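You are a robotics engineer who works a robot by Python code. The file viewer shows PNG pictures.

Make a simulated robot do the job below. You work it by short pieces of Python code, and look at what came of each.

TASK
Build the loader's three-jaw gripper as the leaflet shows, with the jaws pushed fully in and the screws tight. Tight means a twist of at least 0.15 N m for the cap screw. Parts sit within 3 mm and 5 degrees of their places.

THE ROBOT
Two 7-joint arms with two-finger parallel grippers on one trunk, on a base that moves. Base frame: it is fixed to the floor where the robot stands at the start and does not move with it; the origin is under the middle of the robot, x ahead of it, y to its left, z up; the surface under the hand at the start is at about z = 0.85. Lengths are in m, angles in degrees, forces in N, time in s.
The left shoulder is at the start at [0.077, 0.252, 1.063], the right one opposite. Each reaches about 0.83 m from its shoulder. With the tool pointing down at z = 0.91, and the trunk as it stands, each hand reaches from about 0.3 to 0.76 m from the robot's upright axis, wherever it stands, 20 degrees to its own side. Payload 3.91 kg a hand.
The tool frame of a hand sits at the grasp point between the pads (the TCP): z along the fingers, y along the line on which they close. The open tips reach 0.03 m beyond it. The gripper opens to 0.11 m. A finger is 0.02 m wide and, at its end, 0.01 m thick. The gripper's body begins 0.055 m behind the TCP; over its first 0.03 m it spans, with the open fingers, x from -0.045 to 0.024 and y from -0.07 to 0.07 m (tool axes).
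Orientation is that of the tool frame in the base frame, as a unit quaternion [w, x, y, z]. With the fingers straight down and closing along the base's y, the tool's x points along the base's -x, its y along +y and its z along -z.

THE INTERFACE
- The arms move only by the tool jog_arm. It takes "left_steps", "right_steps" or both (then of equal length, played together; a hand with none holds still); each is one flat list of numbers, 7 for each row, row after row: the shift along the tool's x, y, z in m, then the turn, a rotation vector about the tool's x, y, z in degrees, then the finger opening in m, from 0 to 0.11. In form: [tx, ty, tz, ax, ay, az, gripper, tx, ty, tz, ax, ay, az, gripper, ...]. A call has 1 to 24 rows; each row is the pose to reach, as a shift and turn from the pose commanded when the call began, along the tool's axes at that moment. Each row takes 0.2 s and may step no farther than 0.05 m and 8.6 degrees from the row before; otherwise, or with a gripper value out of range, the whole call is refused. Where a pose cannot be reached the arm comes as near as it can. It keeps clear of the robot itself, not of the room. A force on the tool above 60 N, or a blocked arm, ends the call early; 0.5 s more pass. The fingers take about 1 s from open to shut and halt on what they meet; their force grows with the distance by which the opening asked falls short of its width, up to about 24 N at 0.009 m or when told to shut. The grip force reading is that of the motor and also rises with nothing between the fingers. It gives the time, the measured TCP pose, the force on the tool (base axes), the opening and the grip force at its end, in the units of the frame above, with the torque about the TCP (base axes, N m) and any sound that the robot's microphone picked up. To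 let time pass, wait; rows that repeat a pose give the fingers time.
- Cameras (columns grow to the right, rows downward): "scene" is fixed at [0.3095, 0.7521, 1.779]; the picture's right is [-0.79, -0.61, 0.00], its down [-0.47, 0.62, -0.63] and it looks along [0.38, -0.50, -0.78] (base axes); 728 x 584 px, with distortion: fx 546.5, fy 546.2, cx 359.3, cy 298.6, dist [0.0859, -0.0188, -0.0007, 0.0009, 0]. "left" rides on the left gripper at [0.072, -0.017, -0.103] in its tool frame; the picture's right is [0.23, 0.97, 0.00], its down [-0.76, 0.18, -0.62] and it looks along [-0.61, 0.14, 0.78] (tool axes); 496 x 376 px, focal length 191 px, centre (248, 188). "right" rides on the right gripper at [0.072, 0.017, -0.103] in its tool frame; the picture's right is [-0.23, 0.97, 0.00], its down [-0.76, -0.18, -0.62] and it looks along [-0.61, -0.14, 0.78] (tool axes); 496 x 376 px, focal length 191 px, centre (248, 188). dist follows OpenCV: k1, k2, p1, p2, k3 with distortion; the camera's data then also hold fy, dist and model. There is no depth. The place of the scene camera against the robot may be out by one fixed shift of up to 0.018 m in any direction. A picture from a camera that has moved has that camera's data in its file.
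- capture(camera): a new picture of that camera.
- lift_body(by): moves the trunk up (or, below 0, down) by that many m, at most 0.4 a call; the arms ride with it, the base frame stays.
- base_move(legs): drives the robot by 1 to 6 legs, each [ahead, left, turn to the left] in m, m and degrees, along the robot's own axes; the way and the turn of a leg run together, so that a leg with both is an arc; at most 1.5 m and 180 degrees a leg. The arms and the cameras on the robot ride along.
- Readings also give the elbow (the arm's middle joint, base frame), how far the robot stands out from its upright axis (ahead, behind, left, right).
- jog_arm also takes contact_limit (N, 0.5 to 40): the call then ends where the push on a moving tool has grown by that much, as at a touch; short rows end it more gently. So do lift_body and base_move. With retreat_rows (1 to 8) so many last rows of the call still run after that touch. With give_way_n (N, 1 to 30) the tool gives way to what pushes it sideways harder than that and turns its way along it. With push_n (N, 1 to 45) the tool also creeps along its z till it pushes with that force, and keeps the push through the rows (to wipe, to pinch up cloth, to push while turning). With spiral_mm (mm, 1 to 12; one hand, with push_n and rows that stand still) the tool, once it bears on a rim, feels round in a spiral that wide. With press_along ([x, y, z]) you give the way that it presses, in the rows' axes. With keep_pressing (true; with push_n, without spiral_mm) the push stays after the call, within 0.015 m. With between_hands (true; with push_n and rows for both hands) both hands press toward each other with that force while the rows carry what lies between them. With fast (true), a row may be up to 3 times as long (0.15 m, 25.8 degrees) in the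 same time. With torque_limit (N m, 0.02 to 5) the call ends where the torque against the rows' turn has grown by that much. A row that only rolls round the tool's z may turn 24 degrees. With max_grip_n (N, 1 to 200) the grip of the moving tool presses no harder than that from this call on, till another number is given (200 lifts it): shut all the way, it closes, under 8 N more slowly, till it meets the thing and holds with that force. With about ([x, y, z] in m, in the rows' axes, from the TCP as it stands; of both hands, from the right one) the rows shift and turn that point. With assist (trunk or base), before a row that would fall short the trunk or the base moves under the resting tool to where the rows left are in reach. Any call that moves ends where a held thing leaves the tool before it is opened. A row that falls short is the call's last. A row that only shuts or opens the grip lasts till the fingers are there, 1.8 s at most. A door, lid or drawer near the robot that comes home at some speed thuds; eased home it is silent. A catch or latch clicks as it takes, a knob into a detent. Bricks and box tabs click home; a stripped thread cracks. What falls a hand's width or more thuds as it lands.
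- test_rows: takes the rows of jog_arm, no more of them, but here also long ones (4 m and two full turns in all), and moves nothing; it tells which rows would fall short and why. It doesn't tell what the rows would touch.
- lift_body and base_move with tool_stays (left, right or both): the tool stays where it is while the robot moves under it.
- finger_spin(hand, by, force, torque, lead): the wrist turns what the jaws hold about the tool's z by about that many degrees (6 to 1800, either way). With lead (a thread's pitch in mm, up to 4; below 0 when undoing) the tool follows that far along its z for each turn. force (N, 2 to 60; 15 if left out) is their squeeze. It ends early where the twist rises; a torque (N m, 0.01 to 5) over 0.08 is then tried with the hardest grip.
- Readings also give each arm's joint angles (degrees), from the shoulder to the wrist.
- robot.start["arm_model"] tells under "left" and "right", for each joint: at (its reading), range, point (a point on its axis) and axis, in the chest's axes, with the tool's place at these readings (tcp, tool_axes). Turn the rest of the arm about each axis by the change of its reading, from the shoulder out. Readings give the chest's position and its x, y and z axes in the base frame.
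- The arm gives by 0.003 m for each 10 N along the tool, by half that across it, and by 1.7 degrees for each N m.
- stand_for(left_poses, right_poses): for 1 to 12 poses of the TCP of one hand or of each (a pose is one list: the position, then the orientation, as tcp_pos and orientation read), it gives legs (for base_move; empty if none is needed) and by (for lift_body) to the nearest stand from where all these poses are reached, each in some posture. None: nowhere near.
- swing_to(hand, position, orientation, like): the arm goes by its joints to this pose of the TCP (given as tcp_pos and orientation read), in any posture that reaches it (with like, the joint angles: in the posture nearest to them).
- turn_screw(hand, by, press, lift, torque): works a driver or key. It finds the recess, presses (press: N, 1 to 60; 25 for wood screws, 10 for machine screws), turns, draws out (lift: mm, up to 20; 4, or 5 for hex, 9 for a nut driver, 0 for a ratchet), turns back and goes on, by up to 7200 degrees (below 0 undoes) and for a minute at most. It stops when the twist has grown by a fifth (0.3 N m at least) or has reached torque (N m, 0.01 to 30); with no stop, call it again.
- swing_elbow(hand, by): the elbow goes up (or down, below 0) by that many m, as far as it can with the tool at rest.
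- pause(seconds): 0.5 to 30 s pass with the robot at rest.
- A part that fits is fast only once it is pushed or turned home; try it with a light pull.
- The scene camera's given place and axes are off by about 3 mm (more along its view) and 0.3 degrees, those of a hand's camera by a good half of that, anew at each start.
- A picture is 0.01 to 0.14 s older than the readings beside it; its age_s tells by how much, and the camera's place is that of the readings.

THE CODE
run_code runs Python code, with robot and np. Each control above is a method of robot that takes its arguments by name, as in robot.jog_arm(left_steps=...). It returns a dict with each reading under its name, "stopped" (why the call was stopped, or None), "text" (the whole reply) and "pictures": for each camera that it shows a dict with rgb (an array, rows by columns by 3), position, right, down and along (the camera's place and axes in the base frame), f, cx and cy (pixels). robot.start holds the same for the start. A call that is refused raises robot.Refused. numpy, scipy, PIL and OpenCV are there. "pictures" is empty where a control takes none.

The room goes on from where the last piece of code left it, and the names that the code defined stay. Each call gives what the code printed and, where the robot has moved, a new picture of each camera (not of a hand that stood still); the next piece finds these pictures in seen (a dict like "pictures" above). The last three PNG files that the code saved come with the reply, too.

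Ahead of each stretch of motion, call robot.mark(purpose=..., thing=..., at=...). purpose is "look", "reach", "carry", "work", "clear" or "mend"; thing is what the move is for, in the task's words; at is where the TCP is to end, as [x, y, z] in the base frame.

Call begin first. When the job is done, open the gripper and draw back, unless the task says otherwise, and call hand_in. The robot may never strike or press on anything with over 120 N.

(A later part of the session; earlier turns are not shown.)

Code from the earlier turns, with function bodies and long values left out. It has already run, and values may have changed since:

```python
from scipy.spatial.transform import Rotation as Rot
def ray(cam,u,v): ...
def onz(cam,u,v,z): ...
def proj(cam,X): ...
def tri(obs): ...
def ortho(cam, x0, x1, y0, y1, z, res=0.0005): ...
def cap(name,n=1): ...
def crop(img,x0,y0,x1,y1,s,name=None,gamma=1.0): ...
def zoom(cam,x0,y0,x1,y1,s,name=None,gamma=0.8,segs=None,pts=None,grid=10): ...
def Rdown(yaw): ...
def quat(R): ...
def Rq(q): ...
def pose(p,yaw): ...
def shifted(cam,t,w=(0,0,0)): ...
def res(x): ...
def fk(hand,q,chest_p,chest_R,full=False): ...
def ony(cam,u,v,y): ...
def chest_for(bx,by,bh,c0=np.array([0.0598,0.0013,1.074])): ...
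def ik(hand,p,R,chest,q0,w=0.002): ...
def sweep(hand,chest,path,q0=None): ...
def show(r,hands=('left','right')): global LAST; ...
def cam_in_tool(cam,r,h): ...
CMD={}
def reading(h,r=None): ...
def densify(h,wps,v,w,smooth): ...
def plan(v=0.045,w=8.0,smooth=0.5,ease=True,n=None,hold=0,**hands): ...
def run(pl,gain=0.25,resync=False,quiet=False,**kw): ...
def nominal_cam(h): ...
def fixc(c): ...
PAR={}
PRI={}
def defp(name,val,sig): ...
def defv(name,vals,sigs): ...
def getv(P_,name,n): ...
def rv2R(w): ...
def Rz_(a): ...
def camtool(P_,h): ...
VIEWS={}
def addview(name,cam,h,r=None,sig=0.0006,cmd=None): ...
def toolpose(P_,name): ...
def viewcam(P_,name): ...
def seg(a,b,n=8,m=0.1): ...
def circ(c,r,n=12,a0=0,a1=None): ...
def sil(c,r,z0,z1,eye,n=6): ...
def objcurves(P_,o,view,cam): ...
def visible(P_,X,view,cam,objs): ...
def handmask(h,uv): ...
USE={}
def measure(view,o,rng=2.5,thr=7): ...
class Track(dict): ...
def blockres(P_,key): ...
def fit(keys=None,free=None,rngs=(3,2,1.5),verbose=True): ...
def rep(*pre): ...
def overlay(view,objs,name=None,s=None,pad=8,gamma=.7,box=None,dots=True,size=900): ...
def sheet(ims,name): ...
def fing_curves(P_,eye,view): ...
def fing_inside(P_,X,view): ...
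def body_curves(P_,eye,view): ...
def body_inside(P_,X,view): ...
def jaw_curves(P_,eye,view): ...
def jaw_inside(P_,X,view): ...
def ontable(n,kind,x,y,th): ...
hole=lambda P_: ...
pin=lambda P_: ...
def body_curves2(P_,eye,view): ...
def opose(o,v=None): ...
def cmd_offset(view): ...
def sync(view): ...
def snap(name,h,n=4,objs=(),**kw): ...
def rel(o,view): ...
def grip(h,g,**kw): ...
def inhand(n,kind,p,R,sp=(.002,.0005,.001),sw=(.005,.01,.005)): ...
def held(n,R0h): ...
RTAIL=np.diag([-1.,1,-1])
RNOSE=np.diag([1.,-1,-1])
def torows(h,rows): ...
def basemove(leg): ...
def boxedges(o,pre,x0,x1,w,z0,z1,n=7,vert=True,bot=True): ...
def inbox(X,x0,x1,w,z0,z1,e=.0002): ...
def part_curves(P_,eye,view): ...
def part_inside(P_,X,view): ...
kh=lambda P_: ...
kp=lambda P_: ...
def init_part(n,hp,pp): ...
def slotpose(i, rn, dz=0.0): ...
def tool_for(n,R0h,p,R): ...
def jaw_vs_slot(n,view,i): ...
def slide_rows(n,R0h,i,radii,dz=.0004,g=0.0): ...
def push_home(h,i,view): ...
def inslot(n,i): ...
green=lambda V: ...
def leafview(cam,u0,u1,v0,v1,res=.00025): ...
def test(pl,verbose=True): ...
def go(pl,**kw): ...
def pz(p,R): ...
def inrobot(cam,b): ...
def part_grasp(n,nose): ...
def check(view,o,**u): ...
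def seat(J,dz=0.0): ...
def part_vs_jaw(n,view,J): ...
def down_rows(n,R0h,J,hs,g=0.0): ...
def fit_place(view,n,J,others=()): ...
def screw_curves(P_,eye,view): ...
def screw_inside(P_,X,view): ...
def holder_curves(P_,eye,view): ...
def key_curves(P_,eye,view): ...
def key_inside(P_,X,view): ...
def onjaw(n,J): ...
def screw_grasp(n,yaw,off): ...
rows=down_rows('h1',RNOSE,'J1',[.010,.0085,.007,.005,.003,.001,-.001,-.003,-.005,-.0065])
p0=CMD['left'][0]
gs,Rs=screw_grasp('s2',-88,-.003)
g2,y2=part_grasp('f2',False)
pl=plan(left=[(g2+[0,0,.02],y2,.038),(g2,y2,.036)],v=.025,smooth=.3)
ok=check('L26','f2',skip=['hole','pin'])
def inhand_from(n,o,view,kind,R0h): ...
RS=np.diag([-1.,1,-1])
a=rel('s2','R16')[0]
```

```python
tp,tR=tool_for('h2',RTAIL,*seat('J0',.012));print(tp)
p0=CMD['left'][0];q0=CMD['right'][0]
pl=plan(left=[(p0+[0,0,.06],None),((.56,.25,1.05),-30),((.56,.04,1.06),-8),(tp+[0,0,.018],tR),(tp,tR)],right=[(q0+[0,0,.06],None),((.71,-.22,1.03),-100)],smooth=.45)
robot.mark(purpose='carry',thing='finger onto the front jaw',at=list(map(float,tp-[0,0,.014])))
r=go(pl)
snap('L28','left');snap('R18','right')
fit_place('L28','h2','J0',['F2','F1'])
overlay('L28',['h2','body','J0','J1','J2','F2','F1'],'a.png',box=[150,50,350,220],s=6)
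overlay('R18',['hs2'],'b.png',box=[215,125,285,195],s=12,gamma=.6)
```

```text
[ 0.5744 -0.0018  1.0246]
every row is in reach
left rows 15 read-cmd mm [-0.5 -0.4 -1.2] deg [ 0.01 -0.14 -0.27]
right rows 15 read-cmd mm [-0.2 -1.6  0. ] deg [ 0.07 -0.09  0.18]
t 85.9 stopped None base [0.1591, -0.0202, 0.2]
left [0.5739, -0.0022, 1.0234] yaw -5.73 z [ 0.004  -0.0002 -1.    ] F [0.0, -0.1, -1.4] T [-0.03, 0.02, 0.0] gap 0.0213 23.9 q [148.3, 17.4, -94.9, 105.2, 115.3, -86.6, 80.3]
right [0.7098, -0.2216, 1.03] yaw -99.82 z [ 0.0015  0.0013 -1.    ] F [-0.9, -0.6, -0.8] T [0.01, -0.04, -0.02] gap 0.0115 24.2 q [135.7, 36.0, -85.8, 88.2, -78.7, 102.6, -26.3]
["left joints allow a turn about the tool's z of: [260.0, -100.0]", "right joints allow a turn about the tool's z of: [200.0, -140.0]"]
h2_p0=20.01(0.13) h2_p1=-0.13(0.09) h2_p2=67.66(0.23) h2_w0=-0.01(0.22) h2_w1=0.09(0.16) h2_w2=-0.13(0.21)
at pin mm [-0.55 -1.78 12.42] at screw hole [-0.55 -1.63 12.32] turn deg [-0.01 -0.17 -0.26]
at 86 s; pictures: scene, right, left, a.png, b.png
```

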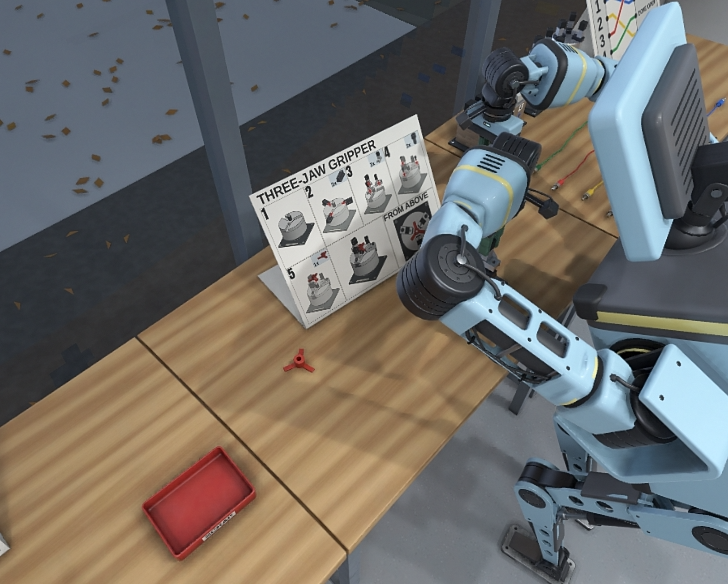

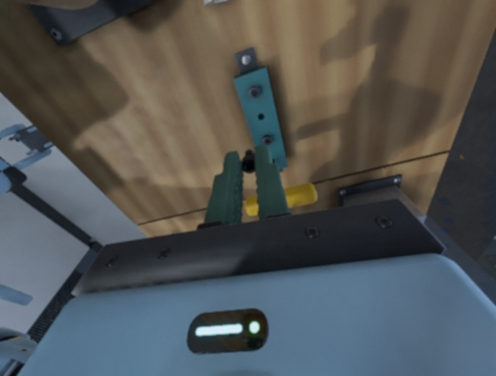

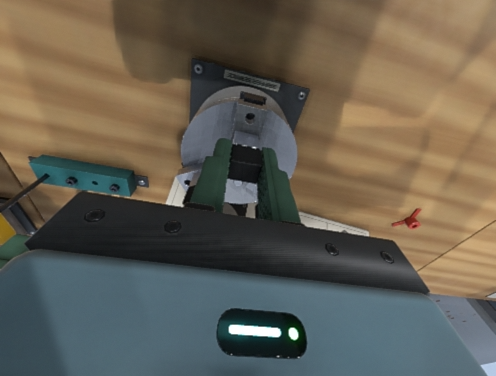

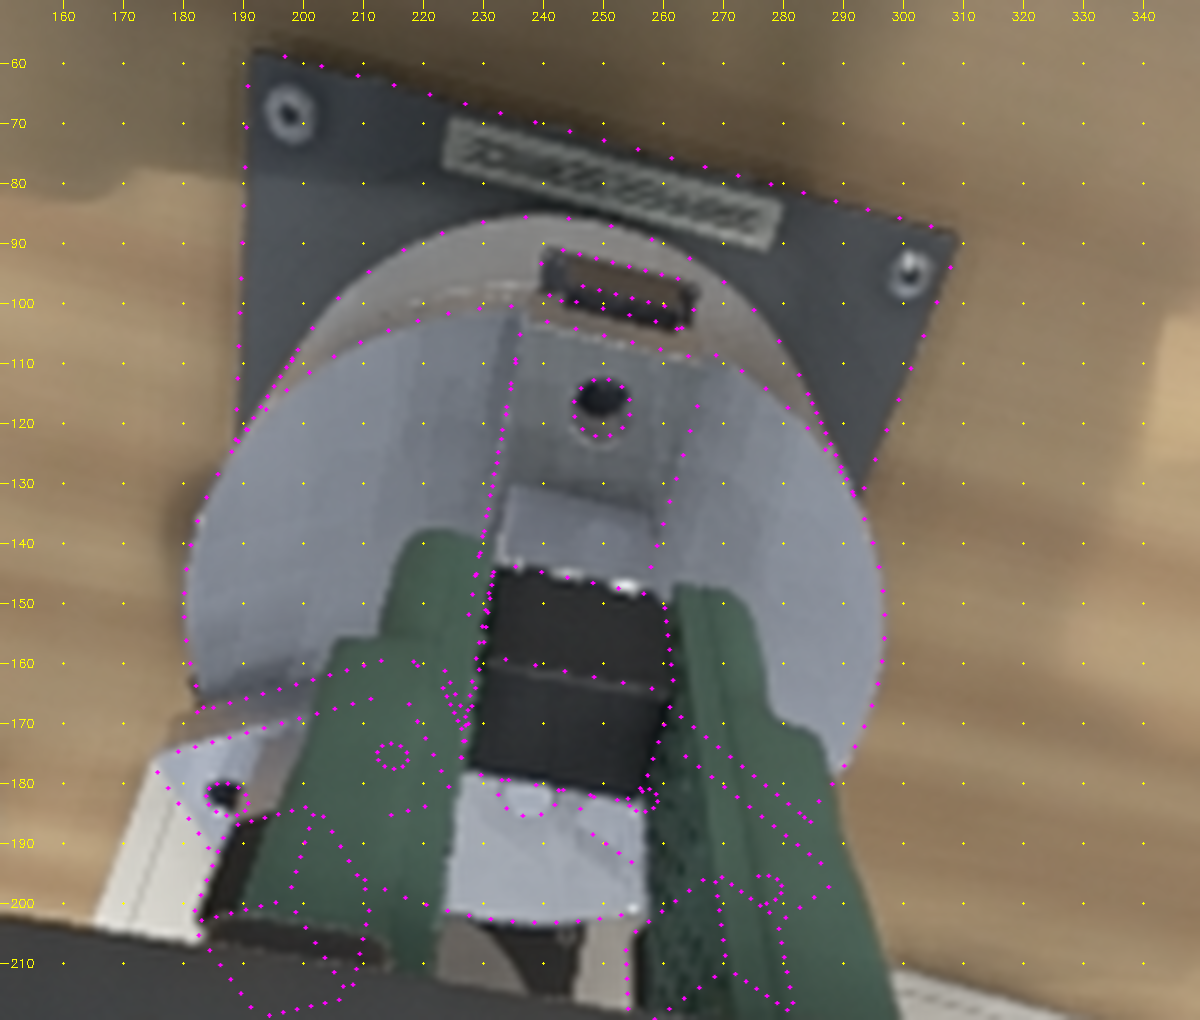

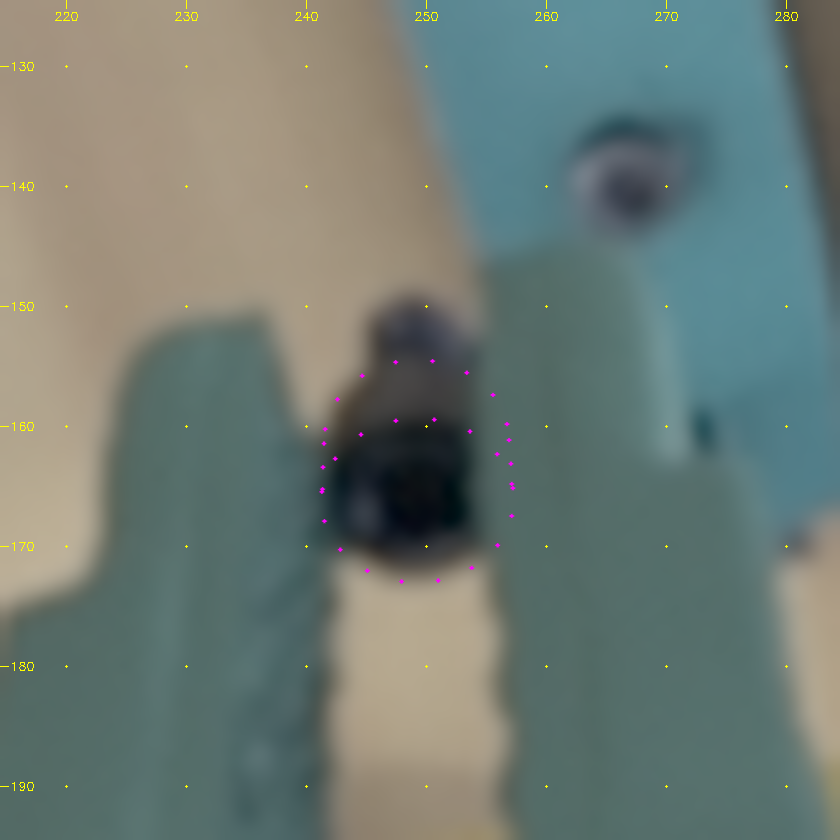

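```python
def psync(view,k=0.8):
    h=VIEWS[view]['h'];p,R=toolpose(PAR,view);e=p-CMD[h][0];print('off mm',np.round(e*1000,2));CMD[h][0]=CMD[h][0]+k*e
    CMD[h][1]=Rot.from_rotvec(k*Rot.from_matrix(R@CMD[h][1].T).as_rotvec()).as_matrix()@CMD[h][1]
psync('L28')
rows=down_rows('h2',RTAIL,'J0',[.0105,.0088,.007,.005,.003,.001,-.001,-.003,-.005,-.0065])
r=go({'left':rows},contact_limit=7,gain=0)
snap('L29','left');fit_place('L29','h2','J0',['F2','F1'])
overlay('L29',['h2','body','J0'],'a.png',box=[200,70,310,190],s=8)
ct=camtool(PAR,'right');a=getv(PAR,'hs2_p',3)
for Ls in (.012,.014,.016,.018,.02): print(Ls,proj(ct,[a+[.0025,0,Ls],a+[0,0,Ls]]))
```

```text
off mm [-0.8  -1.53  0.69]
every row is in reach
left rows 10 read-cmd mm [0.3 0.  3. ] deg [ 0.16  0.54 -0.13]
t 88.5 stopped stopped in row 10 (left hand): the force on the tool changed by as much as was asked; the commanded pose now lies on the row's line, as far along as the tool got base [0.1592, -0.0202, 0.2]
left [0.5747, -0.0018, 1.0091] yaw -5.62 z [-0.0079  0.0024 -1.    ] F [-0.1, -0.2, 0.7] T [0.0, -0.03, -0.01] gap 0.0213 24.0 q [146.7, 17.7, -95.7, 106.1, 114.1, -85.8, 80.5]
["left joints allow a turn about the tool's z of: [260.0, -100.0]", "stopped in row 10 (left hand): the force on the tool changed by as much as was asked; the commanded pose now lies on the row's line, as far along as the tool got"]
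h2_p0=19.99(0.12) h2_p1=-0.17(0.08) h2_p2=67.66(0.21) h2_w0=-0.02(0.22) h2_w1=0.07(0.15) h2_w2=-0.14(0.20)
at pin mm [-1.05  0.36 -2.44] at screw hole [-1.04  0.49 -2.16] turn deg [ 0.12  0.49 -0.23]
0.012 [[248.4327 151.6029]
 [249.0851 154.175 ]]
0.014 [[248.4192 150.4991]
 [249.0655 153.0567]]
0.016 [[248.406  149.4162]
 [249.0463 151.9596]]
0.018 [[248.393  148.3539]
 [249.0274 150.8829]]
0.02 [[248.3802 147.3114]
 [249.0089 149.8263]]
at 88 s; pictures: scene, left, a.png
```

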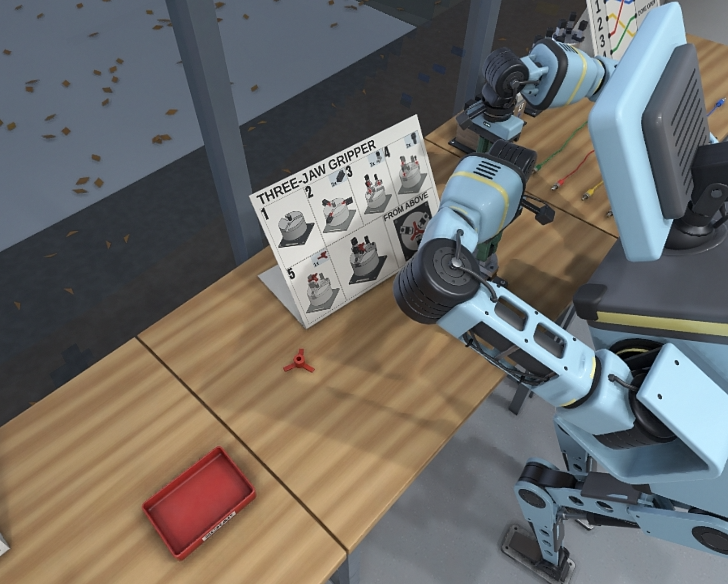

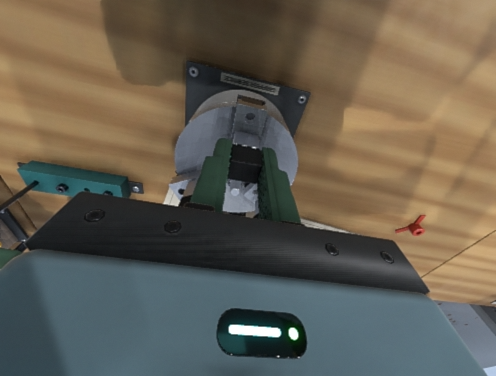

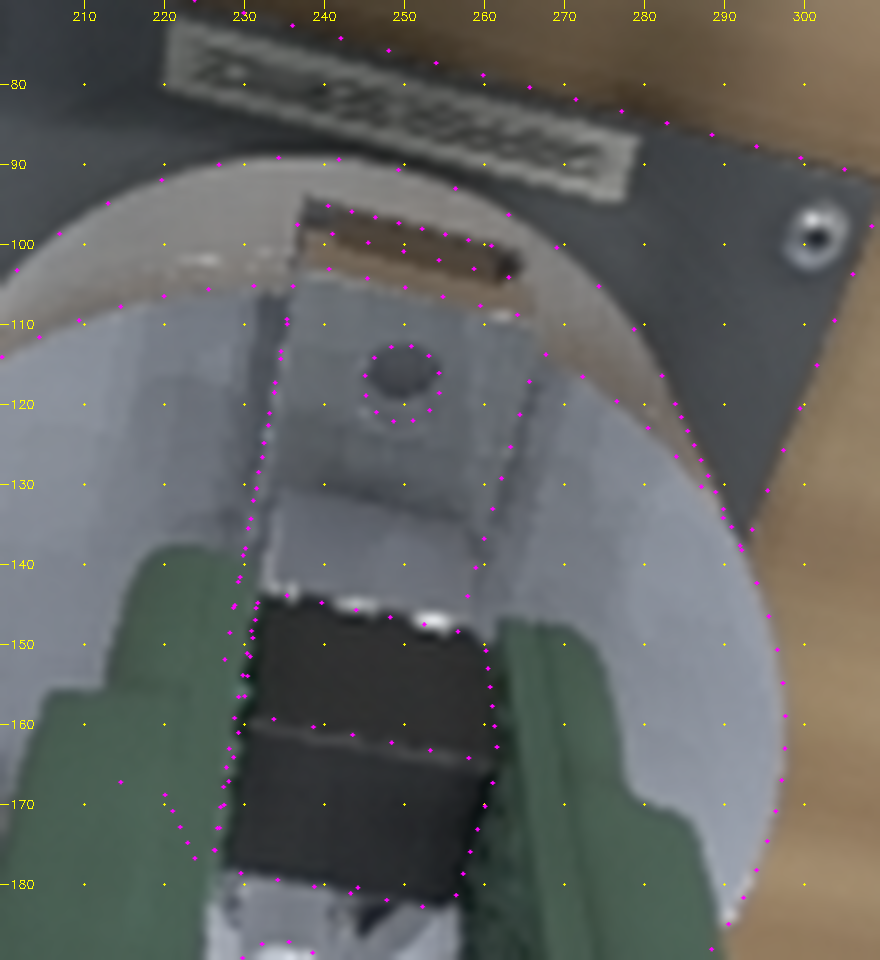

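```python
onjaw('F0','J0');PAR['F0_p0']=-.0007;PAR['F0_p1']=.0003
robot.mark(purpose='clear',thing='finger on the front jaw',at=list(map(float,CMD['left'][0]+[0,0,.06])))
r=grip('left',.034)
c=viewcam(PAR,'L6');print('star',onz(c,300,115,.870),[onz(c,*uv,.854) for uv in [(280.7,95.5),(321.8,102),(291,134.3)]])
SL=.016
def screw_tool(n,F,tipz,yaw):
    p,R=opose(F);tip=p+[0,0,PAR['k_H']+tipz];tR=Rdown(yaw)
    return tip-tR@(getv(PAR,n+'_p',3)+rv2R(getv(PAR,n+'_w',3))@np.array([0,0,SL])),tR
YJ={0:np.degrees(PAR['b_th'])-180,1:np.degrees(PAR['b_th'])-60,2:np.degrees(PAR['b_th'])-300}
tp,tR=screw_tool('hs2','F2',.005,YJ[2]);print(tp,YJ)
p0=CMD['left'][0];q0=CMD['right'][0];sync('R18')
pl=plan(left=[(p0+[0,0,.07],None,.034),((.62,.22,1.07),-30,.036),((.72,.36,1.01),-50,.04)],right=[(q0+[0,.03,.03],None),((.68,-.08,1.075),-112),(tp+[.004,.004,.062],tR),(tp+[0,0,.025],tR),(tp,tR)],smooth=.45,n=14)
robot.mark(purpose='carry',thing='cap screw into the far-left finger',at=list(map(float,tp-[0,0,.014])))
r=go(pl)
snap('L30','left');snap('R19','right')
ALL=['body','J0','J1','J2','F0','F1','F2']
def fit_asm(view,extra=(),free=()):
    for o in ALL:
        USE[(view,o)]=dict(occ=[a for a in ALL+list(extra) if a!=o],mask=green(VIEWS[view]),skip={'b':['slot','end','floor'],'J':['hole','fl','pin'],'F':['hole','pin','bbot']}[o[0]])
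    fit([k for k in USE if k[0]==view or any(k[1]+'_'==f for f in free)],free=[view+'_']+list(free),rngs=(2.5,1.5),verbose=False)
def screw_vs_hole(n,view,F):
    p,R=opose(n,view);q,Q=opose(F);d=Q.T@(p-R[:,2]*SL-q)-[0,0,PAR['k_H']];print('tip from hole mm (in, side, up)',np.round(d*1000,2));return d
fit_asm('R19',['hs2'],['F2_']);rep('F2_');screw_vs_hole('hs2','R19','F2')
overlay('R19',ALL+['hs2'],'a.png',box=[200,100,310,210],s=9)
zoom(viewcam(PAR,'L30'),200,90,340,215,7,'b.png')
```

```text
left rows 1 read-cmd mm [ 0.  -0.1  0. ] deg [-0. -0. -0.]
t 89.0 stopped None base [0.1592, -0.0202, 0.2]
left [0.5747, -0.0019, 1.0091] yaw -5.62 z [-0.0079  0.0024 -1.    ] F [0.2, 0.6, 0.2] T [0.01, 0.0, 0.0] gap 0.0335 0.0 q [146.8, 17.7, -95.7, 106.1, 114.1, -85.8, 80.5]
["left joints allow a turn about the tool's z of: [260.0, -100.0]"]
star [0.7606 0.3708 0.87  ] [array([0.7276, 0.3681, 0.854 ]), array([0.7749, 0.4011, 0.854 ]), array([0.7805, 0.3431, 0.854 ])]
[0.6504 0.0468 1.0085] {0: np.float64(-5.356846936210246), 1: np.float64(114.64315306378975), 2: np.float64(-125.35684693621025)}
sync mm [-0.15 -0.59 -0.27] deg [ 0.07 -0.04  0.16]
every row is in reach
left rows 14 read-cmd mm [-1.3  2.   1.3] deg [-0.36  0.04  0.1 ]
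right rows 14 read-cmd mm [ 0.4 -0.2 -0.3] deg [ 0.    0.   -0.13]
t 92.4 stopped None base [0.1592, -0.0202, 0.2]
left [0.7187, 0.362, 1.0113] yaw -49.90 z [-0.0007 -0.0063 -1.    ] F [-0.2, 0.5, -0.4] T [0.0, 0.0, -0.01] gap 0.04 0.1 q [137.5, 54.1, -92.4, 82.7, 98.3, -101.5, -20.7]
right [0.6508, 0.0466, 1.0082] yaw -125.49 z [ 0.  0. -1.] F [0.5, -0.3, 0.4] T [0.02, 0.03, 0.0] gap 0.0115 23.8 q [139.4, 0.3, -92.1, 76.5, -72.1, 92.2, 21.7]
["left joints allow a turn about the tool's z of: [150.0, -190.0]", "right joints allow a turn about the tool's z of: [170.0, -190.0]"]
F2_p0=-0.29(0.07) F2_p1=-0.56(0.09) F2_p2=-2.49(0.22) F2_th=0.21(0.23)
tip from hole mm (in, side, up) [ 0.47 -0.34  4.72]
at 92 s; pictures: scene, right, left, a.png, b.png
```

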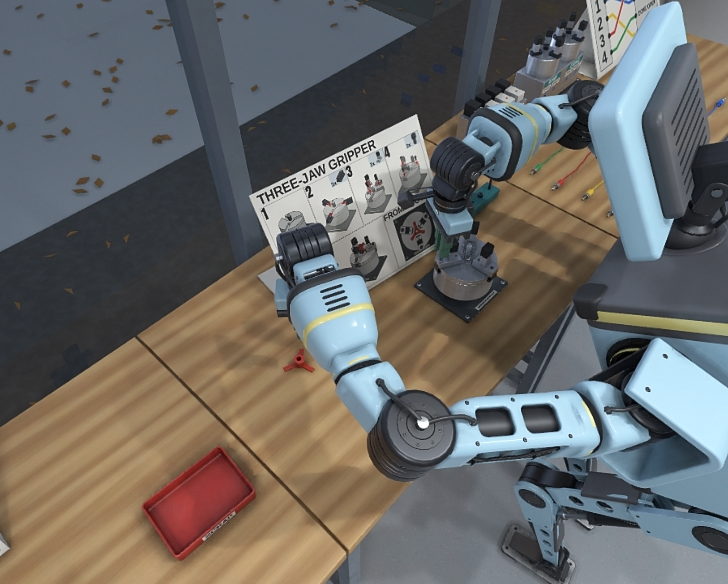

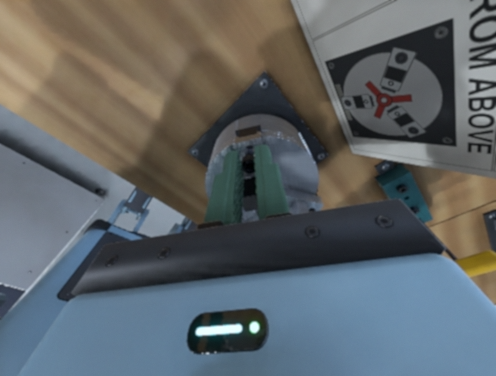

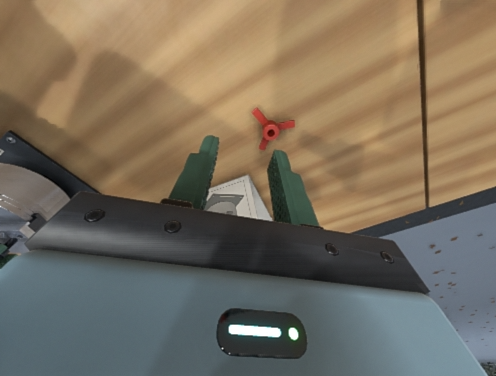

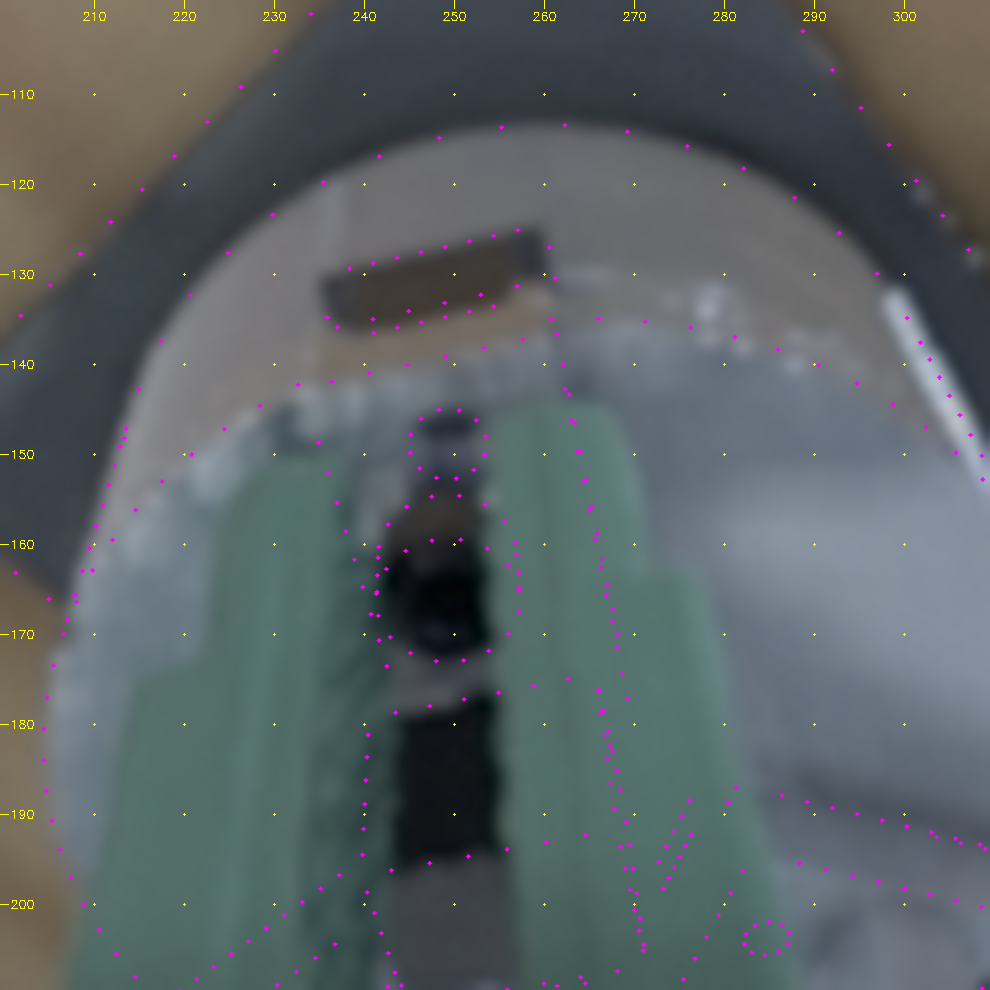

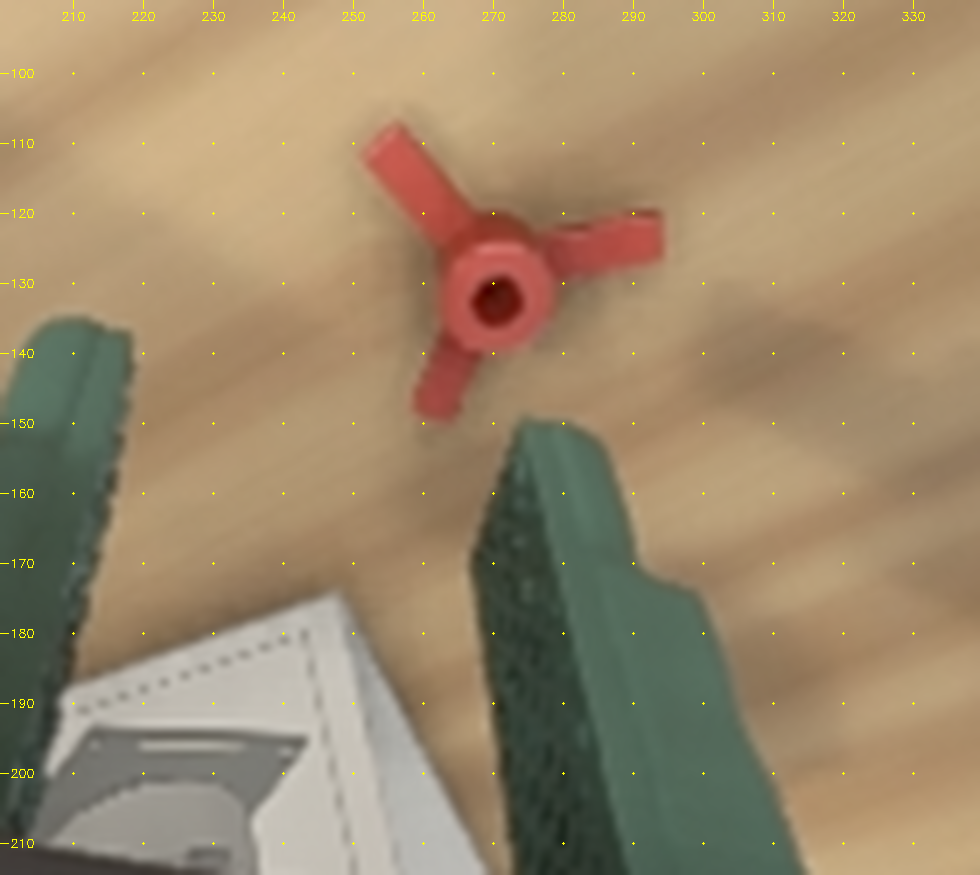

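```python
psync('R19')
def screw_rows(n,F,yaw,zs): return [(*screw_tool(n,F,z,yaw),0.0) for z in zs]
r=go({'right':screw_rows('hs2','F2',YJ[2],[.0035,.0015,-.001,-.004,-.007,-.009,-.011,-.013,-.015,-.017])},contact_limit=4,gain=0)
snap('R20','right');fit_asm('R20',['hs2']);screw_vs_hole('hs2','R20','F2')
overlay('R20',ALL+['hs2'],'a.png',box=[215,125,285,195],s=12,gamma=.6)
```

```text
off mm [-0.61 -0.17 -0.25]
every row is in reach
right rows 10 read-cmd mm [0.7 0.2 6. ] deg [ 0.    0.   -0.13]
t 94.9 stopped stopped in row 10 (right hand): the force on the tool changed by as much as was asked; the commanded pose now lies on the row's line, as far along as the tool got base [0.1592, -0.0202, 0.2]
right [0.6511, 0.047, 0.9925] yaw -125.49 z [ 0.  0. -1.] F [-0.8, 0.5, 0.0] T [-0.01, 0.01, 0.01] gap 0.0115 24.8 q [138.1, 0.4, -92.9, 77.3, -73.2, 90.9, 22.0]
["right joints allow a turn about the tool's z of: [170.0, -190.0]", "stopped in row 10 (right hand): the force on the tool changed by as much as was asked; the commanded pose now lies on the row's line, as far along as the tool got"]
tip from hole mm (in, side, up) [ -0.14   0.38 -10.05]
at 95 s; pictures: scene, right, a.png
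```

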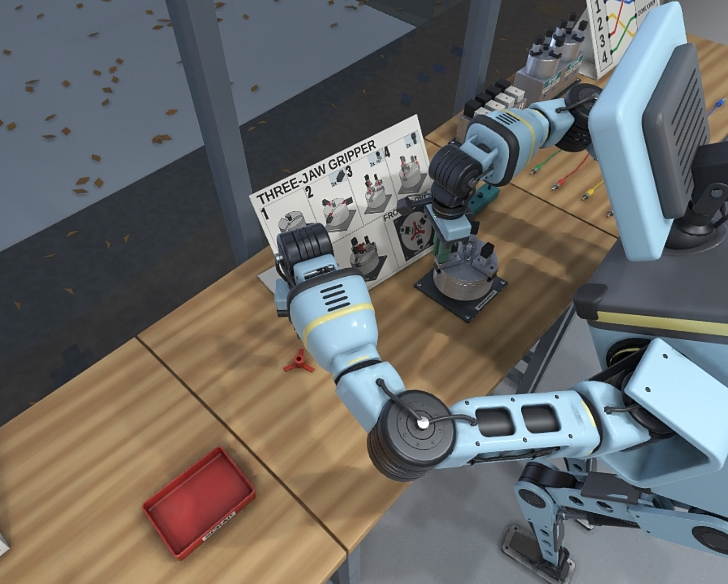

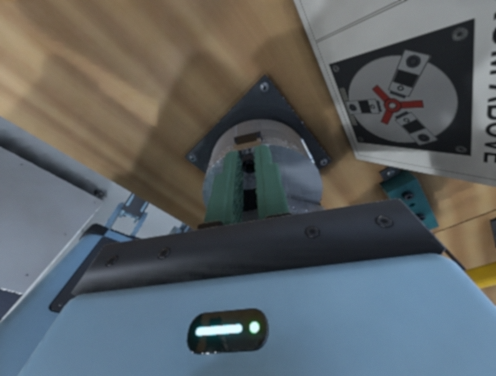

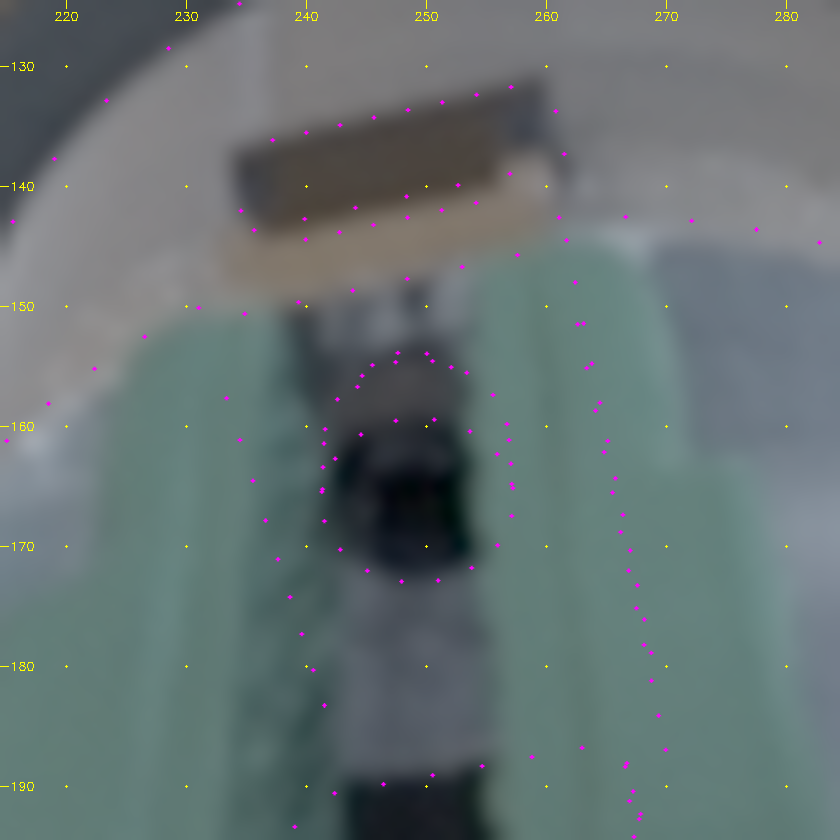

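```python
robot.mark(purpose='clear',thing='cap screw in the far-left finger',at=list(map(float,CMD['right'][0]+[0,0,.07])))
r=grip('right',.022)
gs,Rs=screw_grasp('s1',-255,-.003);q0=CMD['right'][0]
pl=plan(right=[(q0+[0,0,.065],None,.022),((.675,-.05,1.075),-170),((.715,-.17,1.04),-230),(gs+[0,0,.085],Rs,.022),(gs+[0,0,.035],Rs,.022)],smooth=.45)
robot.mark(purpose='reach',thing='second cap screw',at=list(map(float,gs)))
r=go(pl)
def fit_holder(view,present):
    for o in list(present)+['holder']: USE[(view,o)]=dict(occ=list(present)+['key'],mask=green(VIEWS[view]) if o!='holder' else (lambda uv:np.ones(len(uv),bool)))
    fit([k for k in USE if k[0]==view],free=[view+'_'],rngs=(3,2,1.5))
snap('R21','right');fit_holder('R21',['s1','s3']);print(rel('s1','R21')[0])
overlay('R21',['s1','s3','holder'],'a.png',box=[170,0,330,200],s=5)
```

```text
right rows 1 read-cmd mm [ 0.   0.  -0.1] deg [ 0.    0.   -0.13]
t 95.4 stopped None base [0.1592, -0.0202, 0.2]
right [0.6511, 0.047, 0.9924] yaw -125.49 z [ 0.  0. -1.] F [0.4, 0.1, 0.9] T [0.0, 0.03, -0.04] gap 0.0217 0.2 q [138.1, 0.4, -92.9, 77.3, -73.2, 90.9, 22.0]
["right joints allow a turn about the tool's z of: [170.0, -190.0]"]
every row is in reach
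right rows 21 read-cmd mm [ 1.7 -1.7  0.3] deg [0.05 0.25 0.27]
t 100.0 stopped None base [0.1592, -0.0202, 0.2]
right [0.7281, -0.2061, 0.9424] yaw 105.27 z [-0.0044  0.0008 -1.    ] F [0.7, 0.3, -0.8] T [0.03, 0.03, 0.03] gap 0.0217 0.1 q [142.7, 31.8, -111.6, 87.4, -71.3, 81.3, 125.5]
["right joints allow a turn about the tool's z of: [60.0, -300.0]"]
{'R21/s1': (19, 0.13), 'R21/s3': (17, 0.26), 'R21/holder': (33, 0.09)}
[-0.0049  0.001   0.0673]
at 100 s; pictures: scene, right, a.png
```

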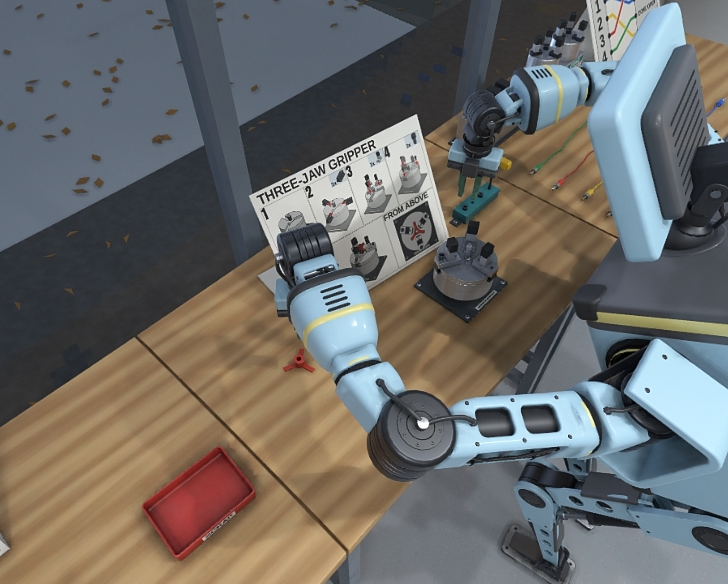

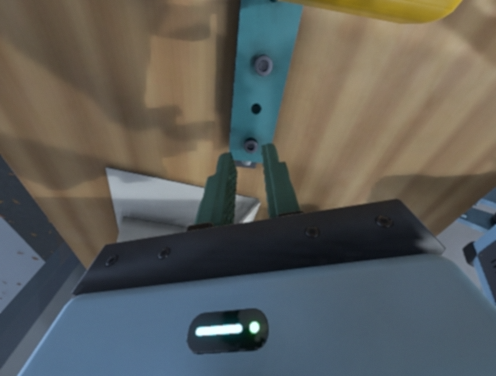

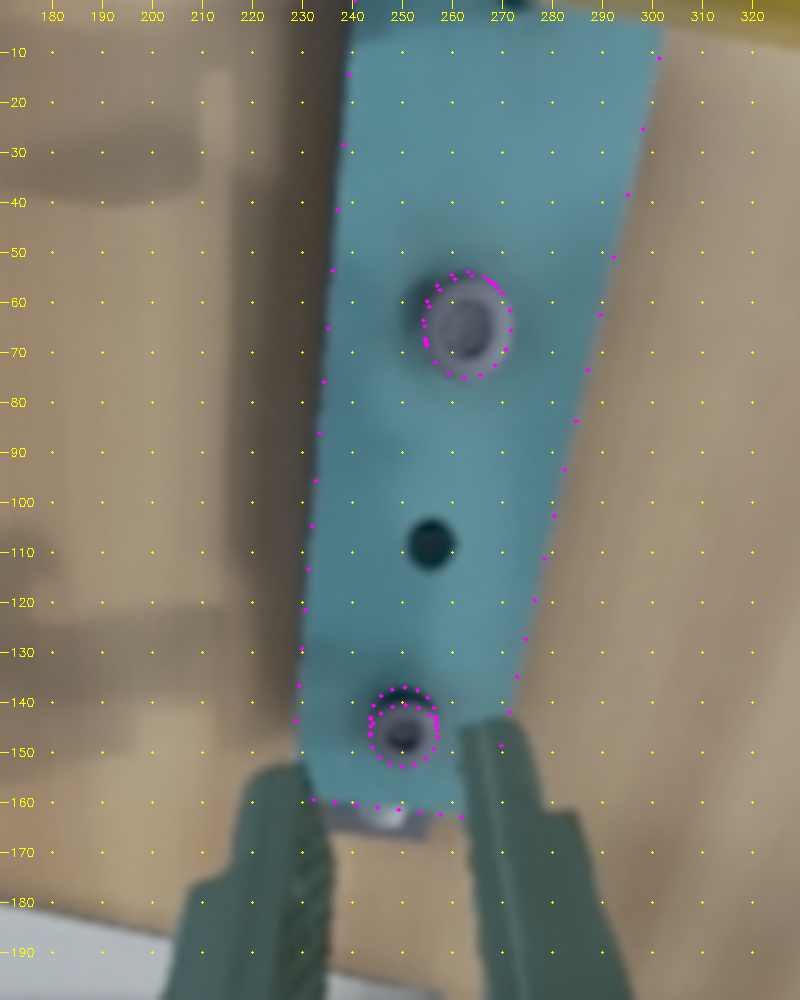

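```python
def pick_screw(n,yaw,off,present,v0,v1,v2):
    psync(v0);gs,Rs=screw_grasp(n,yaw,off)
    go(plan(right=[(gs+[0,0,.015],Rs,.022),(gs,Rs,.022)],v=.018,smooth=.3))
    snap(v1,'right');fit_holder(v1,present);a=rel(n,v1)[0];print('in tool',a*1000)
    im=[overlay(v1,[n,'holder'],box=[215,125,285,195],s=10,gamma=.6)]
    rr=blockres(PAR,(v1,n))
    if len(rr)>8 and abs(a[1])<.002 and abs(a[0]-off)<.0025 and .0302<a[2]<.0335:
        psync(v1);grip('right',0.0);snap(v2,'right')
        inhand('h'+n,'screw',[a[0],0,a[2]],RS,sp=(.001,.0004,.0003),sw=(.01,.01,0))
        im.append(overlay(v2,['h'+n],box=[215,125,285,195],s=10,gamma=.6))
    sheet(im,'a.png')
pick_screw('s1',-255,-.003,['s1','s3'],'R21','R22','R23')
```

```text
off mm [ 1.35 -1.22  0.69]
every row is in reach
right rows 4 read-cmd mm [-1.7  2.2 -0.3] deg [-0.37 -0.29 -0.3 ]
t 101.1 stopped None base [0.1592, -0.0202, 0.2]
right [0.7247, -0.2022, 0.9068] yaw 104.70 z [ 0.0051 -0.0065 -1.    ] F [0.0, -0.4, 0.4] T [-0.02, -0.03, 0.04] gap 0.0217 0.1 q [139.8, 31.7, -112.9, 89.4, -74.3, 77.7, 128.2]
["right joints allow a turn about the tool's z of: [50.0, -300.0]"]
{'R22/s1': (6, 0.43), 'R22/s3': (24, 0.34), 'R22/holder': (28, 0.17)}
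in tool [-1.3089 -1.5216 31.8941]
at 101 s; pictures: scene, right, a.png
```

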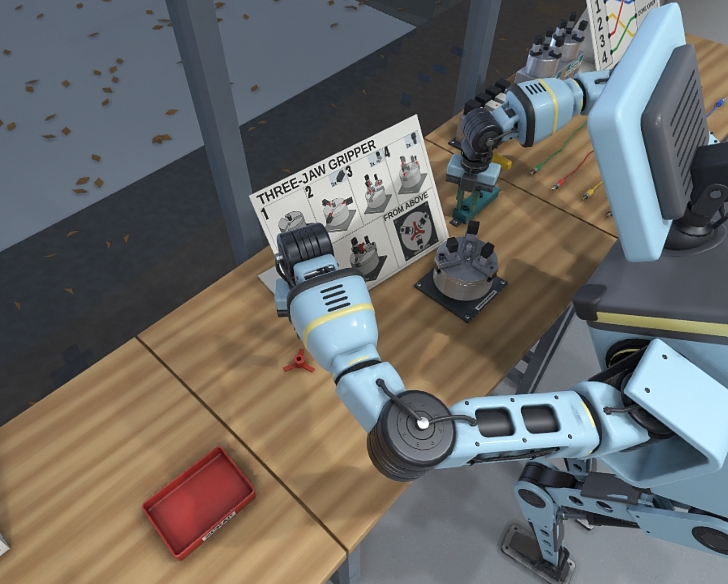

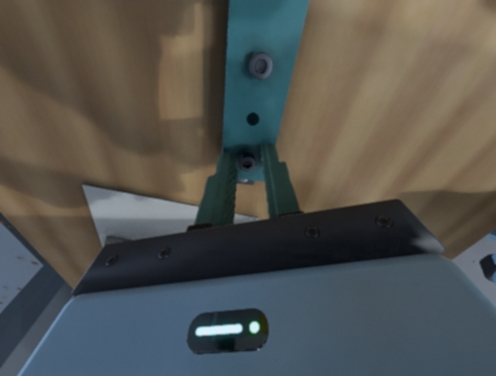

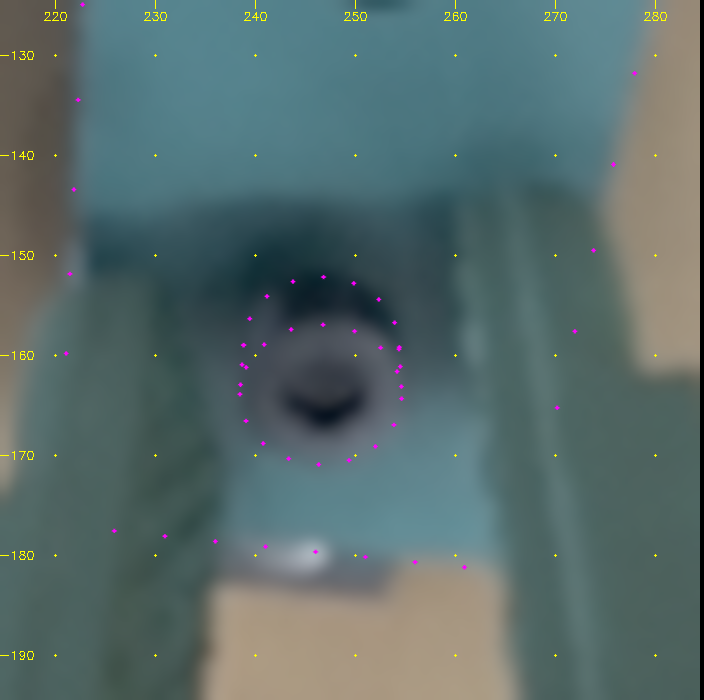

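```python
sync('R22');p0,R0_,_=CMD['right'];p1=p0+R0_@np.array([.001,-.0012,0])
r=run({'right':[(p1,R0_,.02),(p1,R0_,0.0)]},gain=0)
snap('R23','right');fit_holder('R23',['s3']);a=rel('s1','R23')[0];print(a*1000)
inhand('hs1','screw',[a[0],0,a[2]],RS,sp=(.001,.0004,.0003),sw=(.01,.01,0))
overlay('R23',['hs1'],'a.png',box=[215,125,285,195],s=10,gamma=.6)
```

```text
sync mm [-1.63  0.87  0.46] deg [-0.23 -0.17 -0.17]
right rows 2 read-cmd mm [ 0.9 -0.7 -1.2] deg [-0.05 -0.05 -0.05]
t 101.8 stopped None base [0.1592, -0.0202, 0.2]
right [0.7267, -0.2043, 0.9063] yaw 104.70 z [ 0.0051 -0.0065 -1.    ] F [-0.4, 1.0, 0.0] T [0.01, -0.01, -0.01] gap 0.0124 24.0 q [139.8, 31.7, -112.9, 89.1, -74.3, 77.8, 127.9]
["right joints allow a turn about the tool's z of: [50.0, -300.0]"]
{'R23/s3': (27, 0.18), 'R23/holder': (26, 0.1)}
[-2.8305 -0.7476 30.95  ]
at 102 s; pictures: scene, right, a.png
```

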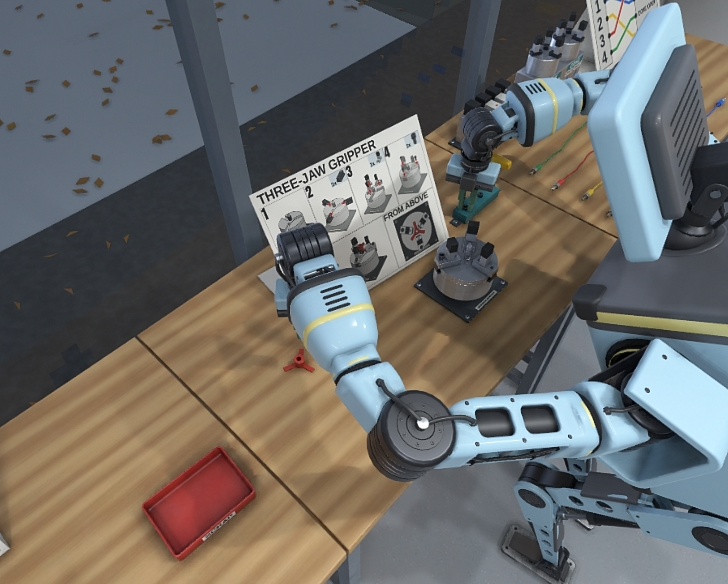

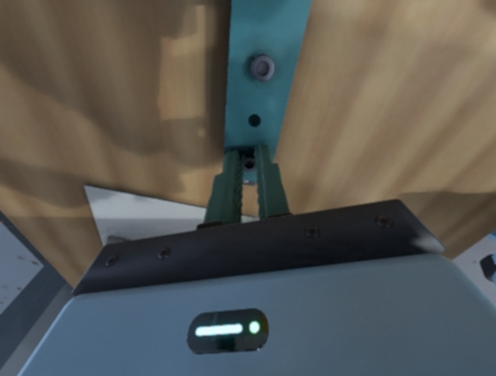

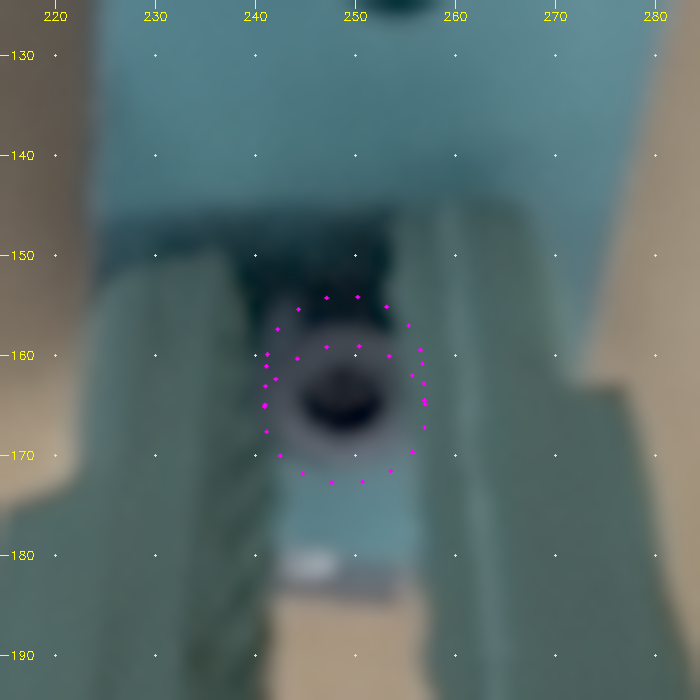

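```python
PAR['hs1_p0']=-.0015;PRI['hs1_p0']=(-.0015,.001)
q0=CMD['right'][0]
tp,tR=screw_tool('hs1','F1',.005,YJ[1]);print(tp)
pl=plan(right=[(q0+[0,0,.035],None),(q0+[-.005,.01,.10],None)],v=.035,smooth=.45)
robot.mark(purpose='carry',thing='cap screw into the far-right finger',at=list(map(float,tp-[0,0,.015])))
pl=plan(right=[(q0+[0,0,.04],None),(q0+[-.01,.02,.11],-250),(tp+[.012,-.03,.035],tR),(tp+[0,-.002,.02],tR),(tp,tR)],v=.04,smooth=.45)
r=go(pl)
snap('R24','right');fit_asm('R24',['hs1'],['F1_']);rep('F1_');screw_vs_hole('hs1','R24','F1')
sheet([overlay('R24',ALL+['hs1'],box=[215,120,285,195],s=11,gamma=.6),overlay('R24',ALL+['hs1'],box=[215,120,285,195],s=11,gamma=.5,dots=False)],'a.png')
```

```text
[ 0.6393 -0.0611  1.0077]
every row is in reach
right rows 9 read-cmd mm [-0.4 -1.1  0.4] deg [0.16 0.03 0.01]
t 104.0 stopped None base [0.1592, -0.0203, 0.2]
right [0.6389, -0.0622, 1.0081] yaw 114.65 z [-0.0006  0.0028 -1.    ] F [0.3, -0.4, -0.6] T [0.01, -0.03, -0.01] gap 0.0123 23.6 q [149.7, 17.8, -104.3, 95.7, -63.6, 82.8, 138.3]
["right joints allow a turn about the tool's z of: [50.0, -310.0]"]
F1_p0=0.11(0.34) F1_p1=0.32(0.24) F1_p2=-2.67(0.40) F1_th=-0.04(0.48)
tip from hole mm (in, side, up) [-1.43  0.12  6.98]
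at 104 s; pictures: scene, right, a.png
```

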